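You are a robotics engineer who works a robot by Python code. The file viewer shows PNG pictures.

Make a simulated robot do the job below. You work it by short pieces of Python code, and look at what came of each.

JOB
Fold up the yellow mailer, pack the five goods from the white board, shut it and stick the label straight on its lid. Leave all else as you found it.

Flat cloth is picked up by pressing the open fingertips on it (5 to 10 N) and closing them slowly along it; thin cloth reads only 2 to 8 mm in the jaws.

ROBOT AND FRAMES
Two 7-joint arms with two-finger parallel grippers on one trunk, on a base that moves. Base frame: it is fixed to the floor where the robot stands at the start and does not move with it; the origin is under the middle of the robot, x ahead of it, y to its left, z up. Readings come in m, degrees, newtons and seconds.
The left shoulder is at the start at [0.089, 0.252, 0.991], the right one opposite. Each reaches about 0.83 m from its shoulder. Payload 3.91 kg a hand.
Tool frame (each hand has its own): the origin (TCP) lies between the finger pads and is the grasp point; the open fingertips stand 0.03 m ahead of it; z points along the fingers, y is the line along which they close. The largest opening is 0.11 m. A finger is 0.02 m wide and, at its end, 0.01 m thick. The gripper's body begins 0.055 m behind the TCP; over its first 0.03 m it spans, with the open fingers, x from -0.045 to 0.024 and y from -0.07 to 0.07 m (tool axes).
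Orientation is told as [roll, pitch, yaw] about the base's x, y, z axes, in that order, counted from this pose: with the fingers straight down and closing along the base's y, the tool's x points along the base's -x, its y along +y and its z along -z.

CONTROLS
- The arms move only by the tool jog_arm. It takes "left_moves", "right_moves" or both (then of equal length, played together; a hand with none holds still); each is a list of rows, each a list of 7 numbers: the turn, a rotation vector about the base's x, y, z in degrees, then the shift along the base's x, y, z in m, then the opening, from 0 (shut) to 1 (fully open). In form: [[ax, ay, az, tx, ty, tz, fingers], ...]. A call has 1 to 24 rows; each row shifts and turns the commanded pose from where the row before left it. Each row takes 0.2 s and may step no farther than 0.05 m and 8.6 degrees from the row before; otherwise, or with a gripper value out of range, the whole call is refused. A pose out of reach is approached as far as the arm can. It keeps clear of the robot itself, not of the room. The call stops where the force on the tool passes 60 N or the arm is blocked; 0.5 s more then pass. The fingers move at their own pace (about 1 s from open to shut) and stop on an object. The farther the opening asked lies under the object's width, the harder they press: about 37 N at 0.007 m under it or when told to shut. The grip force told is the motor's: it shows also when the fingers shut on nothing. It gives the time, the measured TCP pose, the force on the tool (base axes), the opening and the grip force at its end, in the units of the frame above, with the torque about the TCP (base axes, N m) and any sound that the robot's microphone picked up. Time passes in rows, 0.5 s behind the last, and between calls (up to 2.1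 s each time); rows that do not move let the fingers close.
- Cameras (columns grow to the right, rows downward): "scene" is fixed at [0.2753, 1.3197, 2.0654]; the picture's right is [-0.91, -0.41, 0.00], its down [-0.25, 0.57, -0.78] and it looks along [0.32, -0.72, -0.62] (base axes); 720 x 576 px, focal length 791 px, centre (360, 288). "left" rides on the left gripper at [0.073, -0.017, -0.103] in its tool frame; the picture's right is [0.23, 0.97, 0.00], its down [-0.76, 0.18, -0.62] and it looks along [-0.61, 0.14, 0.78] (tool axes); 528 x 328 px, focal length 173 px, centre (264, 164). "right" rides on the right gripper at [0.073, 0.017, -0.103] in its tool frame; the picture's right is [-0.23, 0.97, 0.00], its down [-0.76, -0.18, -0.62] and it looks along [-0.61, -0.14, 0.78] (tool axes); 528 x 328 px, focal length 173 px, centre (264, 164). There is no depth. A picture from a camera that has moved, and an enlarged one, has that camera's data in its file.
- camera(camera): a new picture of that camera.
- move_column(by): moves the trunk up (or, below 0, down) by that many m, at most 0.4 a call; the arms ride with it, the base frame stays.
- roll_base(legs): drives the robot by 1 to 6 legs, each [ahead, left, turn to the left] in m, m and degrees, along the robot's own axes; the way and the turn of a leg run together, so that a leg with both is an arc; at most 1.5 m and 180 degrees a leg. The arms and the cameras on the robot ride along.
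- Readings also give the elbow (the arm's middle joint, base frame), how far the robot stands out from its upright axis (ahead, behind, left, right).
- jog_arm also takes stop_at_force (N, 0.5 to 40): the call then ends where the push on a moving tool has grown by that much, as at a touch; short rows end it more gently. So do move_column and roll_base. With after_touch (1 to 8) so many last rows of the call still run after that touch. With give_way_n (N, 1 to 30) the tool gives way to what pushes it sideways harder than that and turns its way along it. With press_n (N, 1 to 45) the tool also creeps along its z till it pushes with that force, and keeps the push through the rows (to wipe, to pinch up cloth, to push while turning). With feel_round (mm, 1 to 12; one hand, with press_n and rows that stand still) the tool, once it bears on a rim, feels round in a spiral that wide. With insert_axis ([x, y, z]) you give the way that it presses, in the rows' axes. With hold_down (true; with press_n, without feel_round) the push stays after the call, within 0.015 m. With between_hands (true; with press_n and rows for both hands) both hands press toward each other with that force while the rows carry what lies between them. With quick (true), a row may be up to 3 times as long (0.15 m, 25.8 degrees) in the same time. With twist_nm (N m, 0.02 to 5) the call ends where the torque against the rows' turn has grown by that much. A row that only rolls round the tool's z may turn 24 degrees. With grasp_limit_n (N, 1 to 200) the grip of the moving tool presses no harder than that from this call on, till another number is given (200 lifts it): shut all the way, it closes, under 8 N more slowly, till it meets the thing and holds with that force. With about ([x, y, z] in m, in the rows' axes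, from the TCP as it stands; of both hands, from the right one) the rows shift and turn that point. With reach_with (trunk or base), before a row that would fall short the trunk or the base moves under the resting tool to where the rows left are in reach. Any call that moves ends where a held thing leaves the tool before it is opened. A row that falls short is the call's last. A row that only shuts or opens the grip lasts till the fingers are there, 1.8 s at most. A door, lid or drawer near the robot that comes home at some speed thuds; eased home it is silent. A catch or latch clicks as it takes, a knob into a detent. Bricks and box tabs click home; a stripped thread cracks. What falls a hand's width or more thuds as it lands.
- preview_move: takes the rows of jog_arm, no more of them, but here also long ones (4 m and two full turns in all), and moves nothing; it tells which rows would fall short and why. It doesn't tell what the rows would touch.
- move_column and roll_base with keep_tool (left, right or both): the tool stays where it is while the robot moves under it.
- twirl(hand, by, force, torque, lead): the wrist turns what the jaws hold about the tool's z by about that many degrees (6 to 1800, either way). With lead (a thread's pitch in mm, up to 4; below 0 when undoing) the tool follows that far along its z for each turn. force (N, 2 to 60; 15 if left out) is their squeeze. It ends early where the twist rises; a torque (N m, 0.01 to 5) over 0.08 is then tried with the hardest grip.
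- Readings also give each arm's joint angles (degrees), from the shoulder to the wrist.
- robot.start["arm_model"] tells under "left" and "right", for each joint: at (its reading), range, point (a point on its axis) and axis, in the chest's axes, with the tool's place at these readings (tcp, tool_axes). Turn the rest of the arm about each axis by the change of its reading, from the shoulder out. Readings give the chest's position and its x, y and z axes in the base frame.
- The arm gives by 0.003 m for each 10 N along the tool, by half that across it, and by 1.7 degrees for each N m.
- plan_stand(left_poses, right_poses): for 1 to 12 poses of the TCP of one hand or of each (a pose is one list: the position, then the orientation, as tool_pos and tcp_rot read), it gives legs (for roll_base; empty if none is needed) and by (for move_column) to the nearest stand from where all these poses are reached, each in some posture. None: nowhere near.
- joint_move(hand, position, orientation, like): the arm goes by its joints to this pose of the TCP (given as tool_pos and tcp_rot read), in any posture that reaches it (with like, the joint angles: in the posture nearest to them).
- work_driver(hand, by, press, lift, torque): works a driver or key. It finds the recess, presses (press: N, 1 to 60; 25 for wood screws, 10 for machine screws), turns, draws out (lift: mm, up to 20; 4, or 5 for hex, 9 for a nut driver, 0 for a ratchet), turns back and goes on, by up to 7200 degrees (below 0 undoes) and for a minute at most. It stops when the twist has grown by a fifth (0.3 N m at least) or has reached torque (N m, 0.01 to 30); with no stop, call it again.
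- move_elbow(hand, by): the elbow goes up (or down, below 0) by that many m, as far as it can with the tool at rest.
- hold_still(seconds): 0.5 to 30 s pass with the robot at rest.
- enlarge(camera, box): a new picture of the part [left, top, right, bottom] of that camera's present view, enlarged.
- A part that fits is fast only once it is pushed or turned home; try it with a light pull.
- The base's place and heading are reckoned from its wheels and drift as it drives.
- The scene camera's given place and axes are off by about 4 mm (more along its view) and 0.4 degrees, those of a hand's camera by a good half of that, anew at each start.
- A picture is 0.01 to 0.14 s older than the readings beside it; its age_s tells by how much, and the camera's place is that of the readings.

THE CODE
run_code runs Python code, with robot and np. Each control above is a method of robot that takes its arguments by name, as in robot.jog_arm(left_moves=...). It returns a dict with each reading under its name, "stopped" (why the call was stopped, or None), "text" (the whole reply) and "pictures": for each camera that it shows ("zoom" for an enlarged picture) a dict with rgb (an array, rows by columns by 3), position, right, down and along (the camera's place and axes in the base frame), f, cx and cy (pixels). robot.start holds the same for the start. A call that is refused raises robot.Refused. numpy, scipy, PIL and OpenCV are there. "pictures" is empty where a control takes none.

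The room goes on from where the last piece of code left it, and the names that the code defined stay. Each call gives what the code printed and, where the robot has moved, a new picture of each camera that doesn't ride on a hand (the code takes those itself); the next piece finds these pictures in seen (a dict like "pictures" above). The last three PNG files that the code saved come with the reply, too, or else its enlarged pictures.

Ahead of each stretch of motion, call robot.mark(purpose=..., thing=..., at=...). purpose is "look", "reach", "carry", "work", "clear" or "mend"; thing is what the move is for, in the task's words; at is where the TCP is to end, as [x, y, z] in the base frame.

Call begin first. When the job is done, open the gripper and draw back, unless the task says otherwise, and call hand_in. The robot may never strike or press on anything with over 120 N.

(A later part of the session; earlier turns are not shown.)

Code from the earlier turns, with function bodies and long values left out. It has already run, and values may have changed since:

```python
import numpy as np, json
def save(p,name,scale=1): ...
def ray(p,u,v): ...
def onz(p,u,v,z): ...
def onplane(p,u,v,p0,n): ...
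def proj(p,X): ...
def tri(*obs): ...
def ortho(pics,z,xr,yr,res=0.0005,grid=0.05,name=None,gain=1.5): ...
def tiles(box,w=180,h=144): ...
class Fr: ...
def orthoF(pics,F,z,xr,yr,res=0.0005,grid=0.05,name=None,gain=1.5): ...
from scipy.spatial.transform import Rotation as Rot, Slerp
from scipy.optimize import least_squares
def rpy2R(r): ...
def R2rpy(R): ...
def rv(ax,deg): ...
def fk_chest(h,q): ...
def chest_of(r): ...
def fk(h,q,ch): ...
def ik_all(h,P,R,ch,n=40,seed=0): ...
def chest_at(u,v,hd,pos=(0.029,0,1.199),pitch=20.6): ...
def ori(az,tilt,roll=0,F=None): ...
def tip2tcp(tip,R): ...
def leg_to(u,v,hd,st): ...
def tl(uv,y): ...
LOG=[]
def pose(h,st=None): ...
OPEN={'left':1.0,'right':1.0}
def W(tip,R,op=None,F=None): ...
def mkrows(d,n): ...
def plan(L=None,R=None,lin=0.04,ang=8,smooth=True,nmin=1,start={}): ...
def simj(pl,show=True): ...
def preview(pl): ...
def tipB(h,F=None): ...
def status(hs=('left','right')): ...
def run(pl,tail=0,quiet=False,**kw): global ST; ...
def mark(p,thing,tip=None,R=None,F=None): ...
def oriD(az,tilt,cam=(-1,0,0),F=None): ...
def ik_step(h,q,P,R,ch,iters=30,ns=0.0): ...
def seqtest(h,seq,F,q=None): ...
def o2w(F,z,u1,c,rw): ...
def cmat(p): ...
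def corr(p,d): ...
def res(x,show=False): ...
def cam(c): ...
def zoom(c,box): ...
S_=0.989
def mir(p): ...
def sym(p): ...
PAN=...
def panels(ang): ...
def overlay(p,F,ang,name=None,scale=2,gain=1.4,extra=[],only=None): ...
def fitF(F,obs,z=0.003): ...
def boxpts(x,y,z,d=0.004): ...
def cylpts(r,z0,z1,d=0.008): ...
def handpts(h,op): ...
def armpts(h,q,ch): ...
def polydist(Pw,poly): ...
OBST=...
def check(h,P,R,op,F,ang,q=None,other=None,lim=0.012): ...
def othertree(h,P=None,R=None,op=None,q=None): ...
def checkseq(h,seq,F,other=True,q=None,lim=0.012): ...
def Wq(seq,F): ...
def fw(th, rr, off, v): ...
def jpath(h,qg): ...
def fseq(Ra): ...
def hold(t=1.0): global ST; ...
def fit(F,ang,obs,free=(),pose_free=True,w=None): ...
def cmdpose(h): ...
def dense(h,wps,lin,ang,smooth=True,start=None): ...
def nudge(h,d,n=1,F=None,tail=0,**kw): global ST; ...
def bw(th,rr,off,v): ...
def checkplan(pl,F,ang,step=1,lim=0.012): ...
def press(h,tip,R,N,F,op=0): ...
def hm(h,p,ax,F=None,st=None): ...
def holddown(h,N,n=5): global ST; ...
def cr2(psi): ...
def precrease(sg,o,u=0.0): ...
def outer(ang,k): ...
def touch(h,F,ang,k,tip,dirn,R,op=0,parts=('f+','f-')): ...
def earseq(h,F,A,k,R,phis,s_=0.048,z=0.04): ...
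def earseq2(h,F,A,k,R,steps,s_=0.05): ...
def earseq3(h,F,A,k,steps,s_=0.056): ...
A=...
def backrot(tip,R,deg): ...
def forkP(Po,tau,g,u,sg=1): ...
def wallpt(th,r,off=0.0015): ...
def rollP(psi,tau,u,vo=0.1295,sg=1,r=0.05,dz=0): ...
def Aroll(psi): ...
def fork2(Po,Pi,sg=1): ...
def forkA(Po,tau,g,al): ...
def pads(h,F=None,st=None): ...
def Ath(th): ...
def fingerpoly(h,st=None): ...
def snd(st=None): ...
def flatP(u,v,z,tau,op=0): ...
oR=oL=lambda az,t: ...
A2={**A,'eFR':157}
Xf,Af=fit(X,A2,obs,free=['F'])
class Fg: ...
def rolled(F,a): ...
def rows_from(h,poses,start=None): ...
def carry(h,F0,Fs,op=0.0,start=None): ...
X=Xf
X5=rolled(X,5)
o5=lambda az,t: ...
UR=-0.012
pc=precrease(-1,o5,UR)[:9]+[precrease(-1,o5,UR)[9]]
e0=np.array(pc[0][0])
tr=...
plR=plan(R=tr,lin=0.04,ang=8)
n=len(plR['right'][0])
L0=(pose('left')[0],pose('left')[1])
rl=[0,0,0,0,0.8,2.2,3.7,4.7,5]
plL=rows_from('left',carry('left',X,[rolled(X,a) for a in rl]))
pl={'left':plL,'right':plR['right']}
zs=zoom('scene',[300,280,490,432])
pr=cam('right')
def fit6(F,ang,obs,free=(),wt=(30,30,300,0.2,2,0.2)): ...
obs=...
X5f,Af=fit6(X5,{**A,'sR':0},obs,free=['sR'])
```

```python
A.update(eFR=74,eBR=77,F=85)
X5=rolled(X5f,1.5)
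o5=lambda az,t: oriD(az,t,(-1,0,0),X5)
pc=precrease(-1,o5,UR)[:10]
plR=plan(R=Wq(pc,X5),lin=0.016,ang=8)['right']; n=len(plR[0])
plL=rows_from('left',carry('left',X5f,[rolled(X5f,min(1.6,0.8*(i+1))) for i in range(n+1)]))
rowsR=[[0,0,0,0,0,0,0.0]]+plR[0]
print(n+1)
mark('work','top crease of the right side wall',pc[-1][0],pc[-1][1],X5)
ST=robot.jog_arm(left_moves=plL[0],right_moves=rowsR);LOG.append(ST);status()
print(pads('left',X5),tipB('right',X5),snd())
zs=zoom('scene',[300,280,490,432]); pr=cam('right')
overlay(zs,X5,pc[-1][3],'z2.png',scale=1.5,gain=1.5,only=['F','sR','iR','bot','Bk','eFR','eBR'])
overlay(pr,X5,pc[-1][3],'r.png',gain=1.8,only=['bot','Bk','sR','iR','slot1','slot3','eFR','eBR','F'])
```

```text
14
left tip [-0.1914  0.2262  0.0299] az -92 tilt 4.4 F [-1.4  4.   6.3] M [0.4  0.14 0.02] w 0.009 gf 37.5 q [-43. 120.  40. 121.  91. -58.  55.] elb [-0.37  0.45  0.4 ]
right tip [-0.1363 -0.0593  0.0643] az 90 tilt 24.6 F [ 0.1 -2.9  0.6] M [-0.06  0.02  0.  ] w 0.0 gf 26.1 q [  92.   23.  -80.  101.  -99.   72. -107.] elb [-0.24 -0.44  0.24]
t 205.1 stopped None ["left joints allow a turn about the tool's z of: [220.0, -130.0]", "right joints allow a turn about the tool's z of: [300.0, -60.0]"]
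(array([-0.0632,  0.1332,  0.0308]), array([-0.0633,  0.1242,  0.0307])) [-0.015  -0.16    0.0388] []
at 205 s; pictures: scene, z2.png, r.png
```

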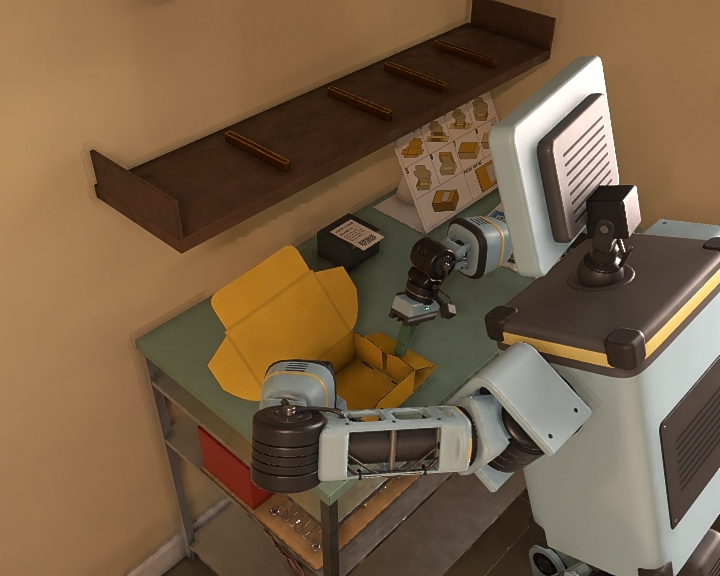

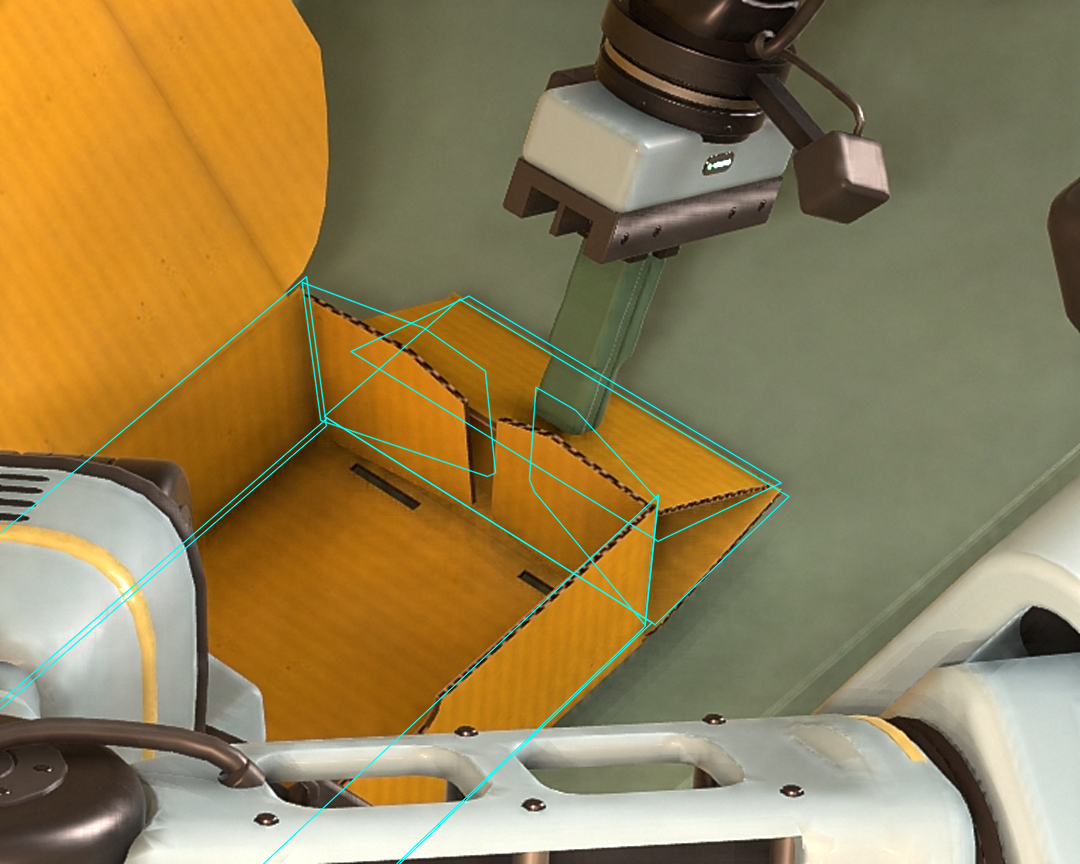

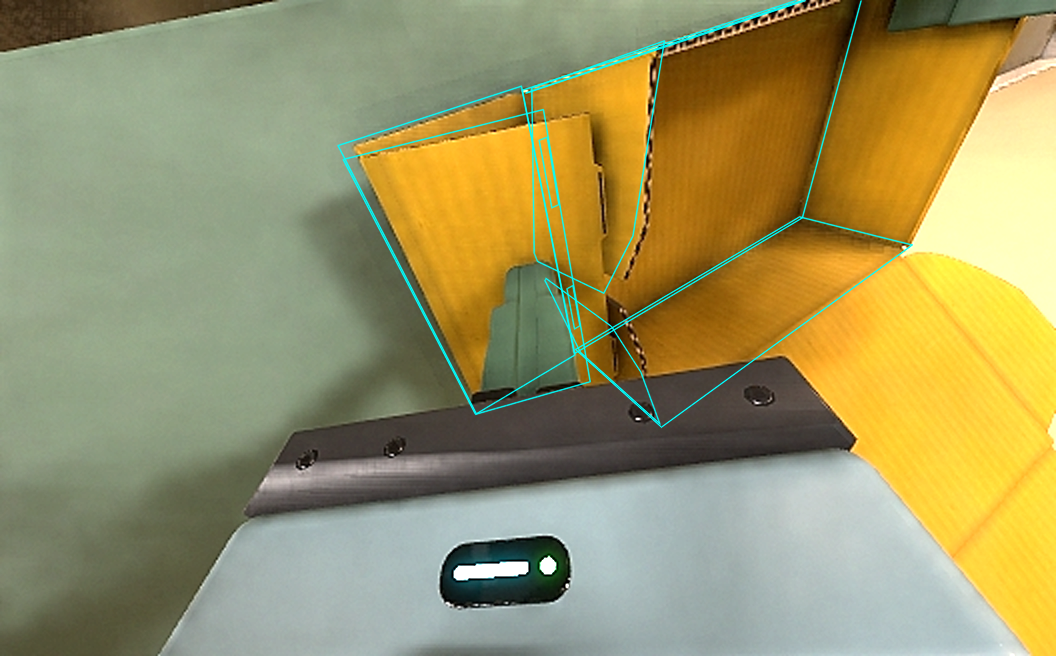

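```python
def forkF(F,Po,tau,g,u,sg=-1):
    t=np.radians(tau); n=np.array([-np.cos(t),np.sin(t)]); c=np.array(Po)+n*g/2
    return [u,sg*c[0],c[1]], oriD(-90*sg,tau,(-1,0,0),F), g/0.11
A.update(tR=40,iR=25,sR=0)
UR=-0.008
ap=[([UR,-0.178,0.076],o5(90,33),0,{**A,'tR':60,'iR':55}),([UR,-0.235,0.105],o5(90,47),0.1,A),([UR,-0.295,0.085],o5(90,64),0.35,A),(*forkF(X5,(0.287,0.006),76,0.064,UR),A),(*forkF(X5,(0.265,-0.007),78,0.064,UR),A)]
q=checkseq('right',ap+[(*forkF(X5,(0.187,-0.007),78,0.064,UR),{**A,'iR':80})],X5,lim=0.012)
pl=plan(R=Wq(ap,X5),lin=0.035,ang=8); print(len(pl['right'][0])); preview(pl)
```

```text
[-0.008 -0.178  0.076] [  99.   28.  -82.  103.  -92.   68. -109.]  | f+~iR 2, f-~iR 2
[-0.008 -0.235  0.105] [  93.   42.  -74.  109.  -81.   61. -122.]  | 
[-0.008 -0.295  0.085] [  72.   51.  -57.  106.  -66.   58. -147.]  | 
[-0.008 -0.279  0.037] [  51.   41.  -38.   98.  -67.   63. -160.]  | 
[-0.008 -0.258  0.024] [  46.   33.  -31.   96.  -73.   67. -160.]  | f+~iR 11
[-0.008 -0.18   0.024] [  46.   23.  -34.   95.  -84.   64. -155.]  | f+~iR 0, f-~sR 6, f-~tR 6, f-~iR 7, f-~TABLE 12
8
every row is in reach
at 205 s; pictures: scene
```

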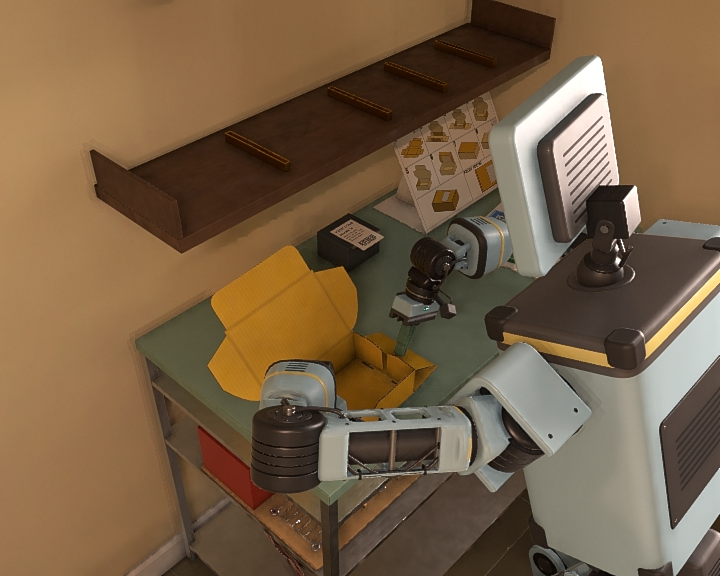

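```python
OBST['goods']=([-0.23,-0.88,0],[0.10,-0.52,0.035]); OBST['card']=([0.15,-0.95,0],[0.38,-0.48,0.25])
checkplan(pl,X5,None)
mark('reach','right side wall of the mailer',ap[-1][0],ap[-1][1],X5)
run(pl)
print(pads('right',X5),snd())
zs=zoom('scene',[300,280,490,432]); pr=cam('right')
overlay(zs,X5,A,'z2.png',scale=1.5,gain=1.5,only=['F','sR','iR','bot','Bk','eFR','eBR'])
overlay(pr,X5,A,'r.png',gain=1.8,only=['bot','sR','iR','F'])
```

```text
left tip [-0.1911  0.2255  0.0299] az -93 tilt 4.9 F [-1.   2.9  6.4] M [ 0.24  0.23 -0.01] w 0.0089 gf 37.2 q [-43. 120.  40. 121.  92. -57.  54.] elb [-0.37  0.45  0.4 ]
right tip [-0.1251 -0.16    0.06  ] az 91 tilt 73.3 F [-0.1 -0.5  0.5] M [ 0.   -0.03 -0.04] w 0.0638 gf 0.0 q [  58.   44.  -53.   96.  -55.   53. -169.] elb [-0.38 -0.55  0.14]
t 207.4 stopped None ["right joints allow a turn about the tool's z of: [360.0, -10.0]"]
(array([-0.0064, -0.2537,  0.0565]), array([-0.0063, -0.2665, -0.006 ])) []
at 207 s; pictures: scene, z2.png, r.png
```

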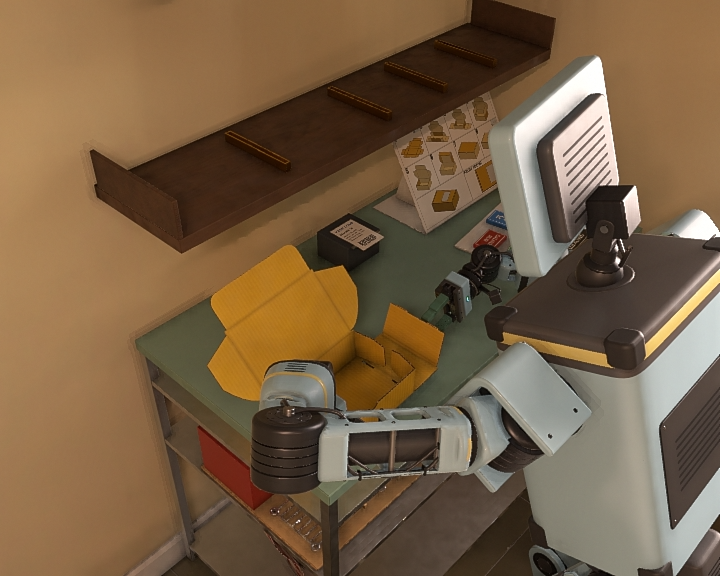

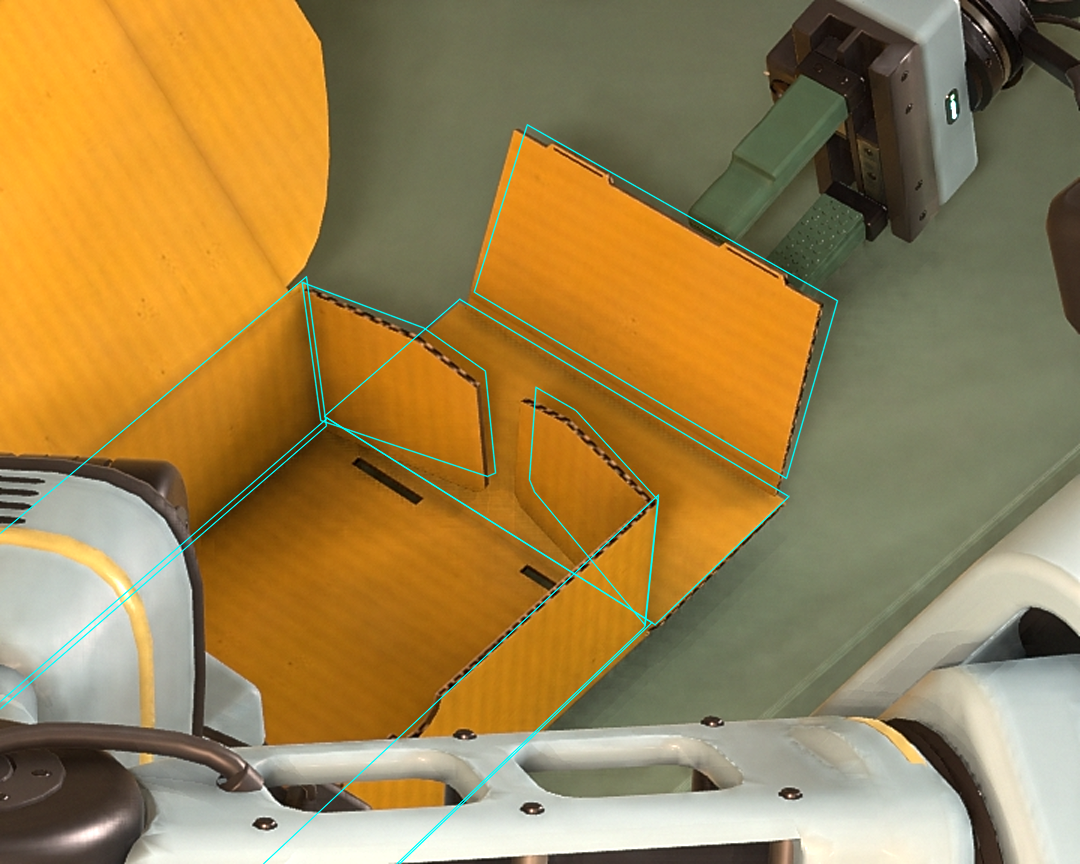

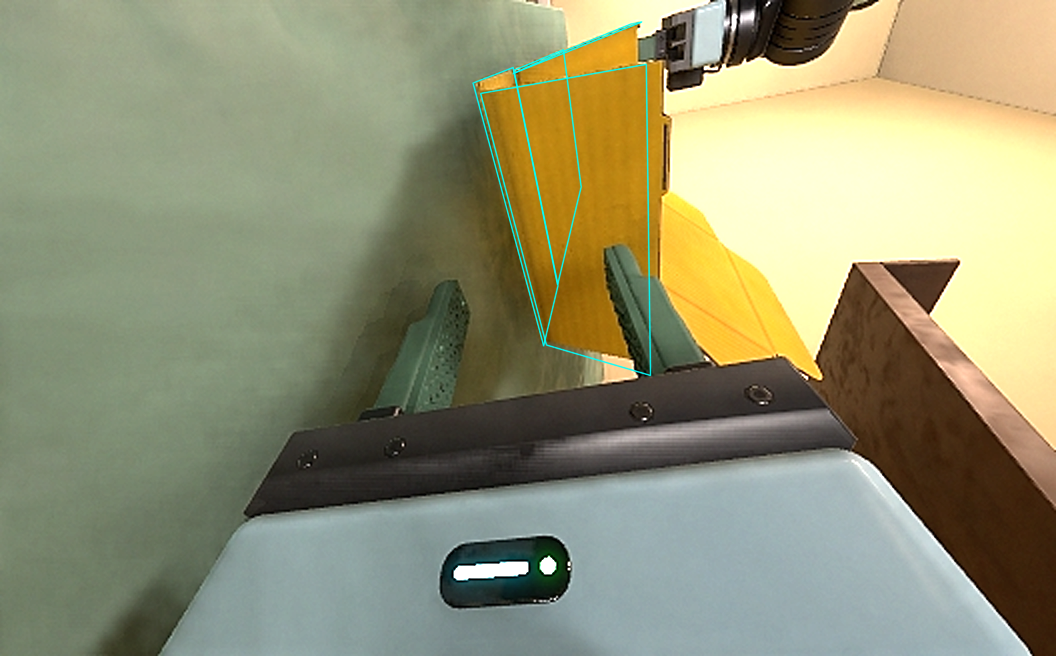

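```python
obs=[('iR',(-0.0748,-0.292),zs,(821/1.5,305/1.5)),('iR',(0.0748,-0.292),zs,(515/1.5,131/1.5)),('sR',(-0.0815,-0.209),zs,(785/1.5,501/1.5)),('sR',(0.0815,-0.209),zs,(456/1.5,302/1.5)),('sR',(-0.0815,-0.129),zs,(650/1.5,629/1.5)),
('iR',(-0.0748,-0.292),pr,(661/2,61/2)),('sR',(-0.0815,-0.209),pr,(477/2,84/2)),('sR',(0.0815,-0.209),pr,(546/2,343/2))]
X5g,Af=fit6(X5,A,obs,free=['sR','iR'])
print(X.l(X5g.w([[0,0.129,0],[0,-0.1276,0],[0,-0.2067,0]])).round(4), pads('right',X5g))
# flat frame under it
d=X.l(X5g.w([0,0.129,0]))-[0,0.129,0]; ev=X.R.T@X5g.R[:,1]; yaw=np.degrees(np.arctan2(-ev[0],ev[1])); roll0=np.degrees(np.arcsin(-ev[2])); print(d,yaw,roll0)
c=np.array([0,0.129,0]); Xn=Fr(X.w(c+[d[0],d[1],0]-rv([0,0,1],yaw)@c),X.deg+yaw)
steps=[(0,0.235,78,0.064,1),(0,0.205,78,0.064,1),(0,0.187,78,0.064,1)]
RP=[];LF=[]
def addR(F,tip,R,op,fr): RP.append(W(tip,R,op,F));LF.append(fr)
for vv in (0.24,0.212,0.193): F=rolled(Xn,roll0); addR(F,*forkF(F,(vv,-0.007),78,0.064,UR),1)
for th,tau,g,fr in ((3,78,0.064,1),(15,76,0.064,0.75),(28,73,0.065,0.45),(42,69,0.066,0.15),(55,63,0.067,0),(66,56,0.068,0),(76,49,0.068,0),(84,42,0.067,0),(90,35,0.065,0)):
    F=rolled(Xn,roll0*fr); addR(F,*forkF(F,wallpt(th,0.057),tau,g,UR),fr)
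Pl,Rl=pose('left'); Pe=L0[0]+X.R@np.array([d[0]*0,0.003,0]); Re=L0[1]
from scipy.spatial.transform import Slerp
sl=Slerp([0,1],Rot.from_matrix([Re,Rl]))
LP=[(Pe+(Pl-Pe)*f,sl(f).as_matrix(),0.0) for f in LF]
pl={'left':rows_from('left',LP,start=(Pl,Rl)),'right':rows_from('right',RP)}
print(np.round(pl['right'][0],3)); preview(pl); checkplan(pl,Xn,None)
```

```text
d [ 0.0007  0.0024 -0.      0.1673  0.2013 -0.088 ] {'sR': 1.7, 'iR': 28.5} res [ 0.5  0.4 -1.2 -0.5 -0.2 -1.3 -0.2 -0.5  0.   0.2 -1.5 -0.3  0.7 -1.2 -0.3  0.5]
[[-0.0022  0.1304 -0.0003]
 [-0.0014 -0.1252  0.022 ]
 [-0.0012 -0.204   0.0289]] (array([-0.0067, -0.256 ,  0.0577]), array([-0.0064, -0.2689, -0.0048]))
[-0.0022  0.0014 -0.0003] 0.18026528784661697 4.978108245862838
[[-0.045  0.752 -0.227  0.008  0.028 -0.004  0.582]
 [ 0.     0.     0.     0.009  0.026 -0.002  0.582]
 [ 0.     0.     0.     0.006  0.018 -0.002  0.582]
 [ 0.     0.     0.     0.003  0.009  0.009  0.582]
 [-0.717  0.238 -0.     0.001  0.002  0.005  0.582]
 [-1.43   0.474 -0.     0.002  0.005  0.005  0.591]
 [-2.379  0.788  0.     0.003  0.008  0.005  0.6  ]
 [-4.987  1.652  0.     0.004  0.012  0.007  0.609]
 [-6.645  2.201  0.     0.005  0.014  0.007  0.618]
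 [-6.645  2.201 -0.     0.005  0.014  0.004  0.618]
 [-6.645  2.201  0.     0.004  0.012  0.001  0.609]
 [-6.645  2.201 -0.     0.003  0.01  -0.001  0.591]]
every row is in reach
3 right [-0.008 -0.183  0.052] f-~TABLE 12
at 207 s; pictures: scene
```

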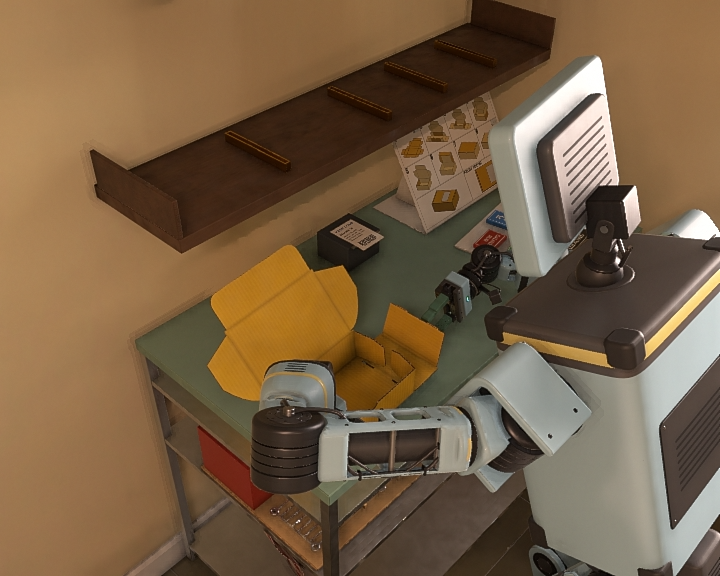

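```python
k=8
X=Xn
mark('work','right side wall of the mailer',X.l(RP[k-1][0]))
robot.mark(purpose='work',thing='right side wall of the mailer',at=[float(v) for v in RP[k-1][0]])
ST=robot.jog_arm(left_moves=pl['left'][0][:k],right_moves=pl['right'][0][:k]);LOG.append(ST);OPEN['right']=pl['right'][0][k-1][6];status()
print(pads('left'),pads('right'),snd())
A2={**A,'sR':55,'tR':50,'iR':35,'eFR':84,'eBR':84}
zs=zoom('scene',[300,280,490,432]); pr=cam('right')
overlay(zs,X,A2,'z2.png',scale=1.5,gain=1.5,only=['F','sR','iR','bot','Bk','eFR','eBR'])
overlay(pr,X,A2,'r.png',gain=1.8,only=['bot','sR','iR','F'])
```

```text
left tip [-0.1897  0.2234  0.0291] az -108 tilt 0.6 F [-1.2  2.9  6.4] M [-0.23  0.19  0.15] w 0.009 gf 37.0 q [-43. 123.  40. 121.  90. -59.  59.] elb [-0.35  0.44  0.4 ]
right tip [-0.1294 -0.047   0.0761] az 91 tilt 62.4 F [-0.6 -1.6 -1.1] M [-0.08  0.   -0.04] w 0.0682 gf 1.9 q [  75.   33.  -70.  100.  -77.   43. -139.] elb [-0.3  -0.5   0.17]
t 209.5 stopped None ["left joints allow a turn about the tool's z of: [230.0, -110.0]", "right joints allow a turn about the tool's z of: [360.0, -30.0]"]
(array([-0.0626,  0.1306,  0.0291]), array([-0.0627,  0.1216,  0.0291])) (array([-0.0085, -0.1298,  0.1063]), array([-0.0084, -0.1614,  0.0459])) []
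at 209 s; pictures: scene, z2.png, r.png
```

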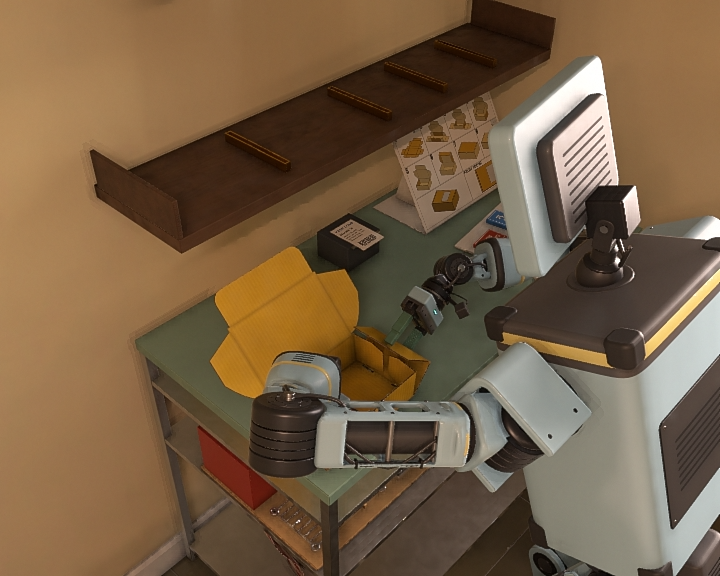

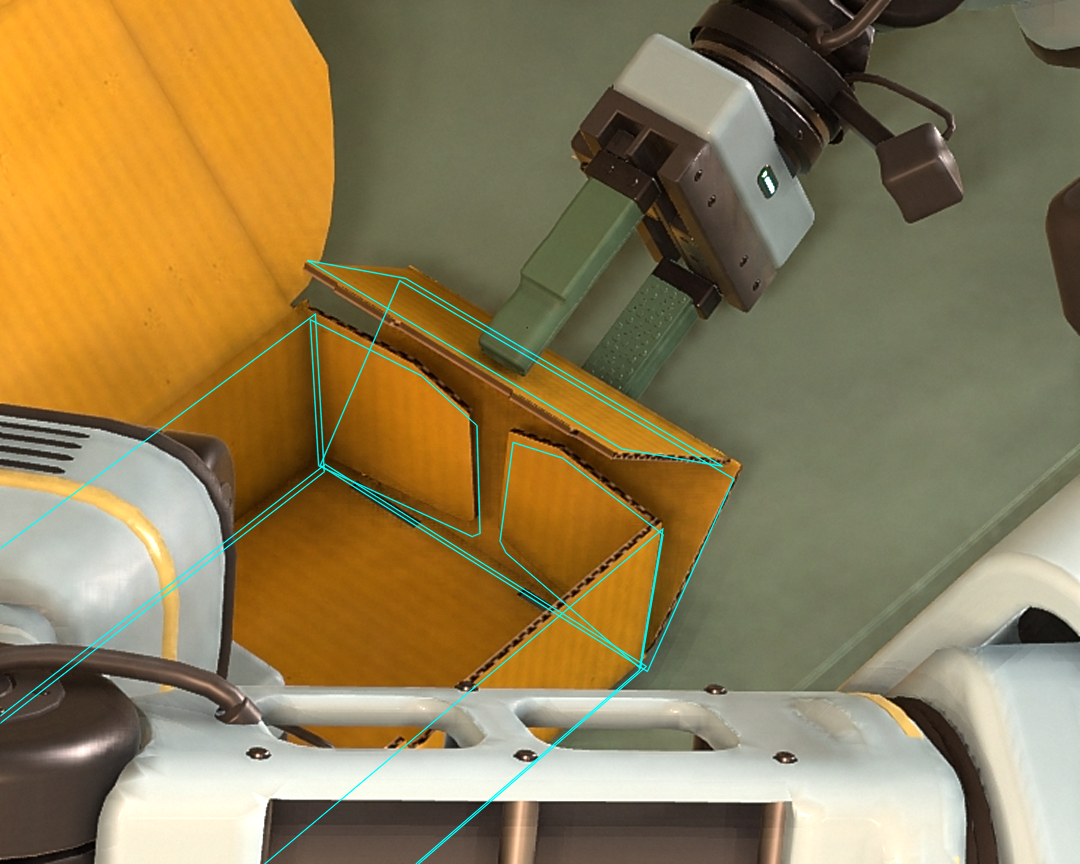

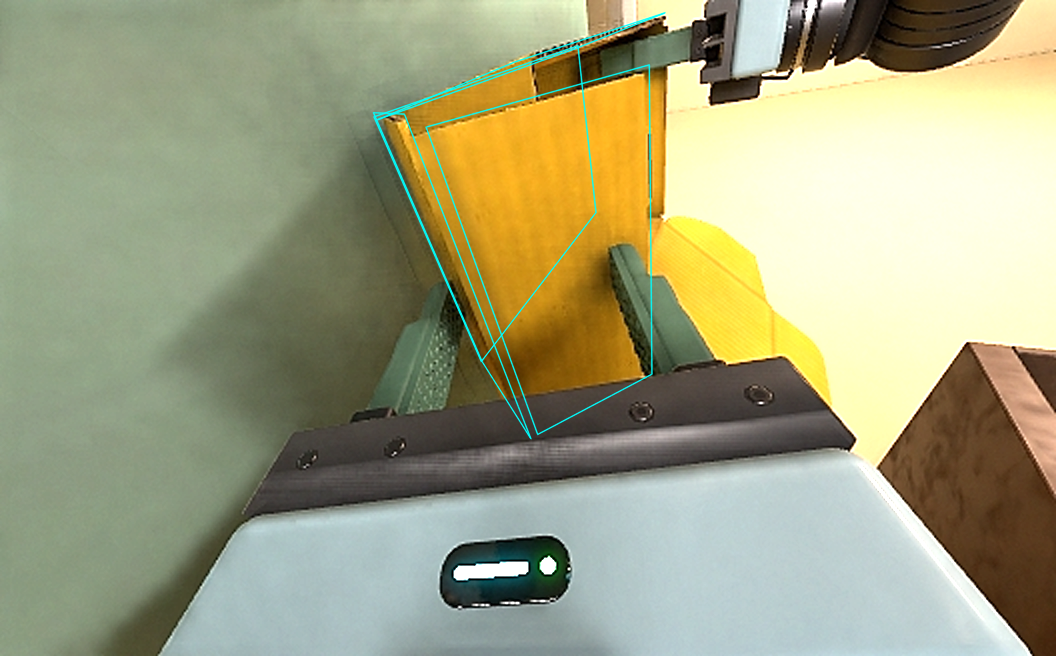

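```python
def rollQ(psi,tau,u,sg=-1,r=0.046,F=None,dg=0):
    F=F or X
    tl=np.radians(min(92,psi/2+8)); c2=np.array([0.1276-0.0069*np.sin(tl),0.0795+0.0069*np.cos(tl)])
    a=np.radians(psi);Pi=c2+r*np.array([-np.sin(a),np.cos(a)])+0.002*np.array([np.cos(a),np.sin(a)])
    t=np.radians(tau);e=np.array([np.cos(t),-np.sin(t)])
    g=(0.1291-Pi[0])/np.cos(t) if tau>=0 else (np.array([0.1291,0.0795])-Pi)@e
    return forkF(F,Pi+g*e,tau,g-dg,u,sg)
ro=[(*rollQ(p,t,UR),{**A,'sR':90,'tR':p/2+8,'iR':p/2-8,'eFR':90,'eBR':90}) for p,t in ((88,27),(100,19),(116,10),(132,1))]
ws=RP[k:]+Wq(ro,X)
pl=plan(R=ws,lin=0.012,ang=6); print(len(pl['right'][0])); preview(pl); checkplan(pl,X,None,step=2)
mark('work','right side wall of the mailer',ro[-1][0],ro[-1][1],X)
run(pl)
print(pads('left'),pads('right'),snd())
A2=ro[-1][3]
zs=zoom('scene',[300,280,490,432]); pr=cam('right')
overlay(zs,X,A2,'z2.png',scale=1.5,gain=1.5,only=['F','sR','iR','bot','Bk'])
overlay(pr,X,A2,'r.png',gain=1.8,only=['bot','sR','iR','F','slot1','slot3'])
```

```text
11
every row is in reach
left tip [-0.1895  0.2241  0.0291] az -134 tilt 0.1 F [-0.2  4.1  5.2] M [0.11 0.1  0.14] w 0.009 gf 36.4 q [-43. 124.  40. 121.  89. -60.  60.] elb [-0.35  0.43  0.4 ]
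right tip [-0.1295 -0.0079  0.0551] az 96 tilt 1.1 F [-0.7 -1.7  4.2] M [ 0.07 -0.04 -0.05] w 0.0441 gf 0.8 q [ 106.    0.  -94.   80.  -94.   84. -101.] elb [-0.21 -0.31  0.3 ]
t 212.1 stopped None ["right joints allow a turn about the tool's z of: [270.0, -70.0]"]
(array([-0.0624,  0.1313,  0.0291]), array([-0.0625,  0.1223,  0.0291])) (array([-0.0076, -0.0845,  0.0555]), array([-0.0079, -0.1286,  0.0547])) []
at 213 s; pictures: scene, z2.png, r.png
```

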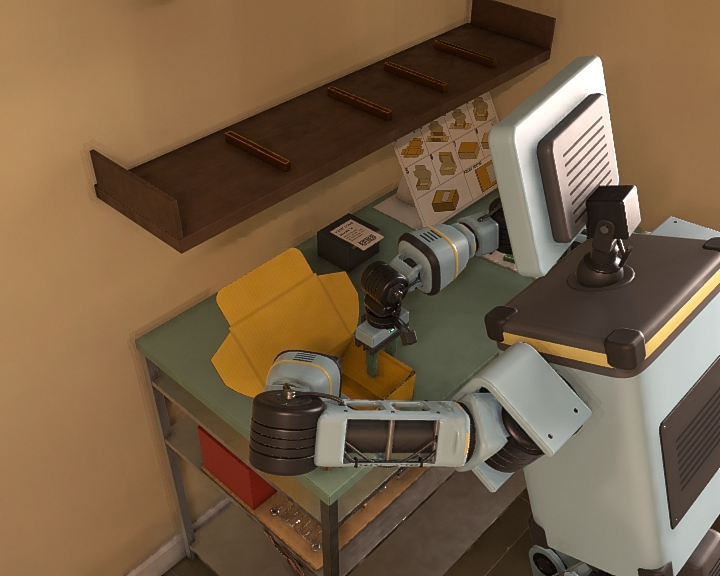

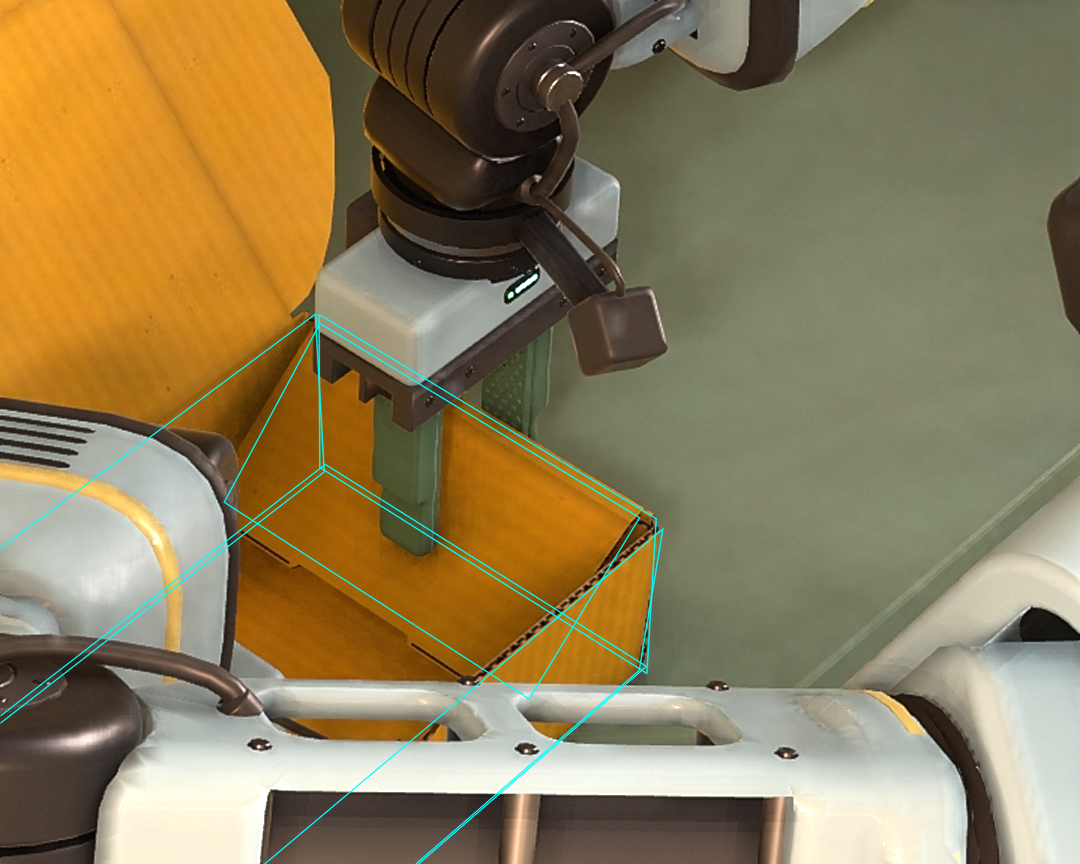

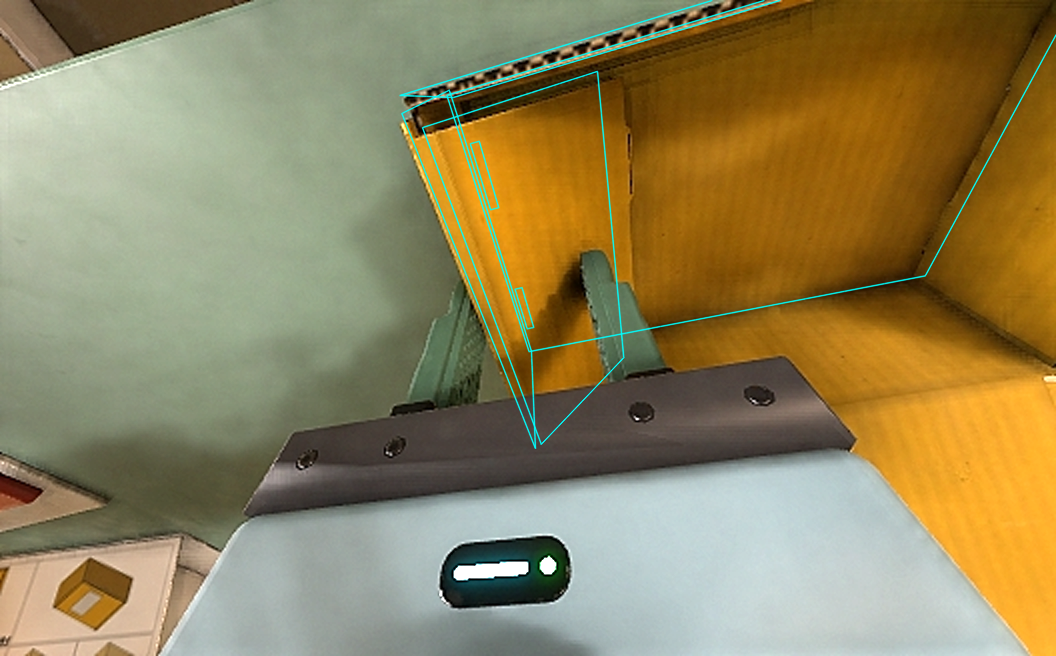

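```python
ro=[(*rollQ(p,t,UR),A) for p,t in ((147,-8),(161,-16))]
tip,Rm,op=ro[-1][:3]; g0=op*0.11; t=np.radians(16); e=np.array([np.cos(t),np.sin(t)])
c0=np.array([-tip[1],tip[2]]); Po=c0+e*g0/2; Pi0=c0-e*g0/2; gf=g0-(0.1197-Pi0[0])/e[0]; print(Po,Pi0,g0,gf)
c1=Po-e*gf/2
ro.append(([UR,-c1[0],c1[1]],Rm,(gf-0.0055)/0.11,A))
pl=plan(R=Wq(ro[:2],X),lin=0.005,ang=3.5); rows=pl['right'][0]
P,R_=pl['right'][1][-1],pl['right'][2][-1]; Pe,Re,ope=W(*ro[2][:3],X)
more=rows_from('right',[(P+(Pe-P)*min(1,f*1.25),Re,op+(ope-op)*f) for f in (0.2,0.4,0.6,0.8,1,1)],start=(P,R_))[0]
print(len(rows),[round(r[6]*0.11,4) for r in rows+more])
mark('work','right inner wall of the mailer',ro[-1][0],ro[-1][1],X)
ST=robot.jog_arm(right_moves=rows+more);LOG.append(ST);OPEN['right']=more[-1][6];status()
print(pads('left'),pads('right'),snd())
A2={**A,'sR':90,'tR':65,'iR':114,'eFR':90,'eBR':90}
zs=zoom('scene',[300,280,490,432]); pr=cam('right')
overlay(zs,X,A2,'z2.png',scale=1.5,gain=1.8,only=['F','sR','iR','bot','Bk'])
overlay(pr,X,None,'r.png',gain=2.2)
```

```text
[0.1385 0.0468] [0.1038 0.0368] 0.036045359664796335 0.019541209061902483
5 [0.0422, 0.0408, 0.0392, 0.0376, 0.036, 0.0316, 0.0272, 0.0228, 0.0184, 0.014, 0.014]
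left tip [-0.1897  0.2226  0.0285] az -123 tilt 0.4 F [-0.5 -0.6  5.5] M [0.05 0.12 0.17] w 0.009 gf 36.4 q [-43. 124.  40. 121.  89. -59.  60.] elb [-0.35  0.43  0.4 ]
right tip [-0.1285 -0.0277  0.0469] az -89 tilt 13.5 F [-0.6  2.6  7.7] M [ 1.28  0.01 -0.07] w 0.0219 gf 25.6 q [ 107.   -7. -100.   72.  -93.   93. -102.] elb [-0.22 -0.27  0.31]
t 215.0 stopped None ["right joints allow a turn about the tool's z of: [270.0, -60.0]"]
(array([-0.0626,  0.1298,  0.0285]), array([-0.0627,  0.1208,  0.0285])) (array([-0.0071, -0.1157,  0.0444]), array([-0.0072, -0.137 ,  0.0495])) []
at 215 s; pictures: scene, z2.png, r.png
```

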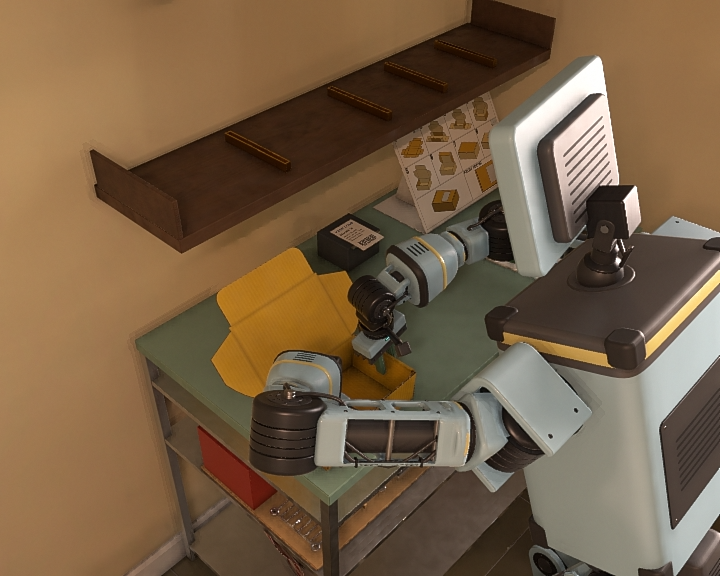

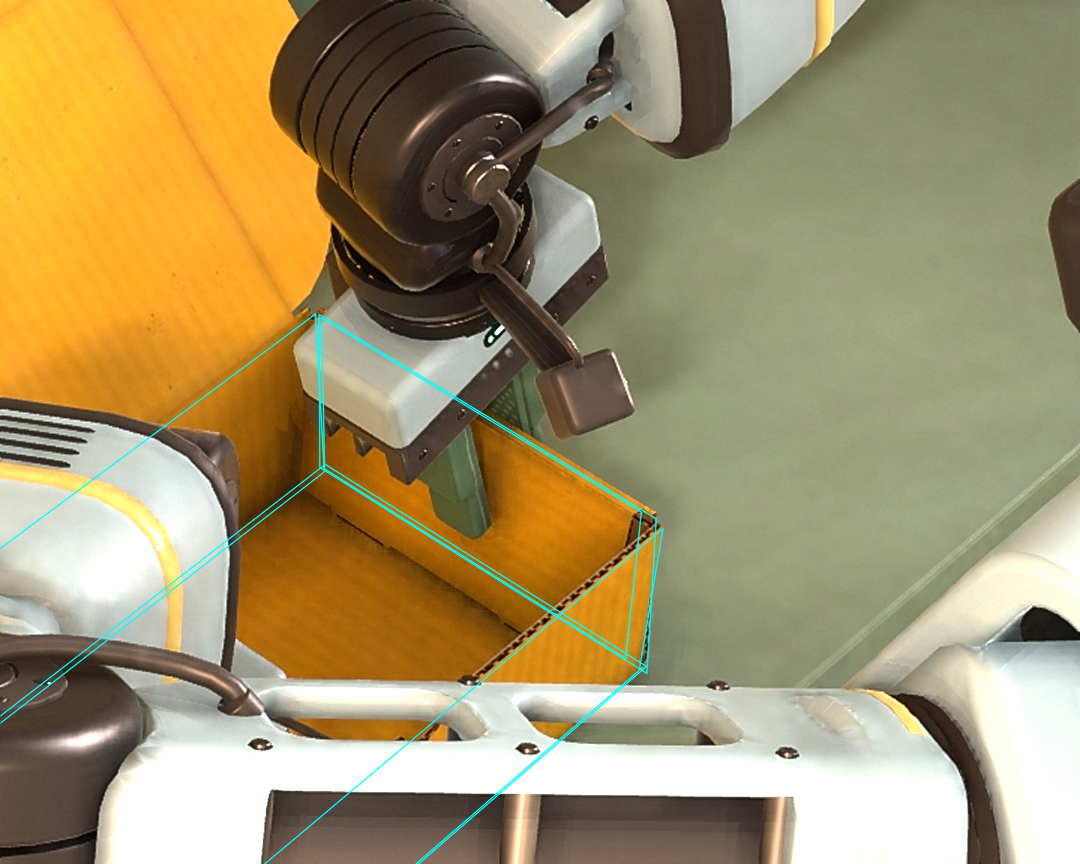

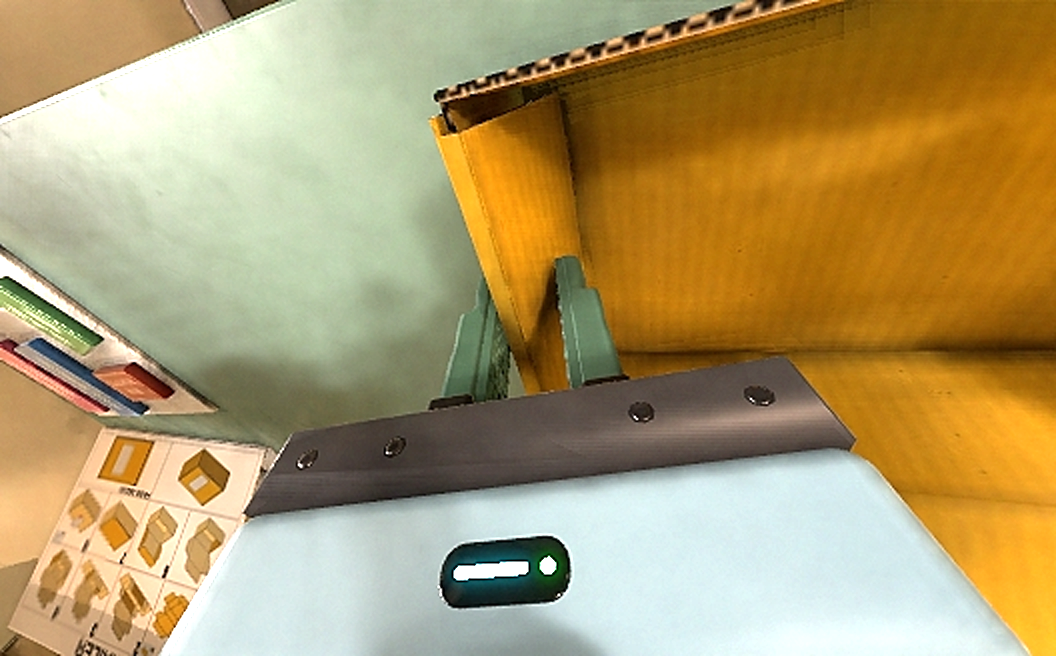

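```python
tau=8; t=np.radians(tau); e=np.array([np.cos(t),np.sin(t)]); zf=np.array([np.sin(t),-np.cos(t)])
Pc=np.array([0.1305,0.0805]); Po=Pc+0.031*zf; gf=0.0135; c1=Po-e*gf/2; print(c1)
Pe,Re,_=W([UR,-c1[0],c1[1]],oriD(90,-tau,(-1,0,0),X),0,X)
P,R_=cmdpose('right'); R_=oriD(90,-16,(-1,0,0),X)
sl=Slerp([0,1],Rot.from_matrix([R_,Re]))
rows=rows_from('right',[(P+(Pe-P)*f,sl(f).as_matrix(),o) for f,o in ((0.25,0.11),(0.5,0.09),(0.75,0.07),(1,0.05),(1,0.05))],start=(P,R_))[0]
print(np.round(rows,4))
ST=robot.jog_arm(right_moves=rows);LOG.append(ST);OPEN['right']=rows[-1][6];status()
print(pads('left'),pads('right'),snd())
zs=zoom('scene',[320,310,440,406]); pr=cam('right')
overlay(zs,X,A2,'z2.png',scale=1.5,gain=1.8,only=['F','sR','iR','bot','Bk'])
overlay(pr,X,None,'r.png',gain=2.2)
```

```text
[0.1281 0.0489]
[[ 1.8986 -0.6288  0.     -0.0005 -0.0009  0.0012  0.11  ]
 [ 1.8986 -0.6288 -0.     -0.0005 -0.0009  0.0012  0.09  ]
 [ 1.8986 -0.6288 -0.     -0.0005 -0.0009  0.0012  0.07  ]
 [ 1.8986 -0.6288  0.     -0.0005 -0.0009  0.0012  0.05  ]
 [ 0.      0.      0.      0.      0.      0.      0.05  ]]
left tip [-0.1896  0.2223  0.0285] az -116 tilt 0.4 F [0.4 0.1 6.2] M [-0.07  0.1   0.1 ] w 0.0089 gf 37.1 q [-43. 124.  40. 121.  89. -59.  59.] elb [-0.35  0.43  0.4 ]
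right tip [-0.1302 -0.0278  0.0485] az -86 tilt 6.1 F [0.9 2.2 3.3] M [ 0.9  -0.12 -0.28] w 0.0114 gf 26.7 q [ 107.   -1.  -97.   79.  -94.   88. -101.] elb [-0.21 -0.3   0.31]
t 216.7 stopped None ["right joints allow a turn about the tool's z of: [270.0, -70.0]"]
(array([-0.0625,  0.1294,  0.0285]), array([-0.0627,  0.1205,  0.0285])) (array([-0.0088, -0.1207,  0.0479]), array([-0.0088, -0.1321,  0.0491])) []
at 217 s; pictures: scene, z2.png, r.png
```

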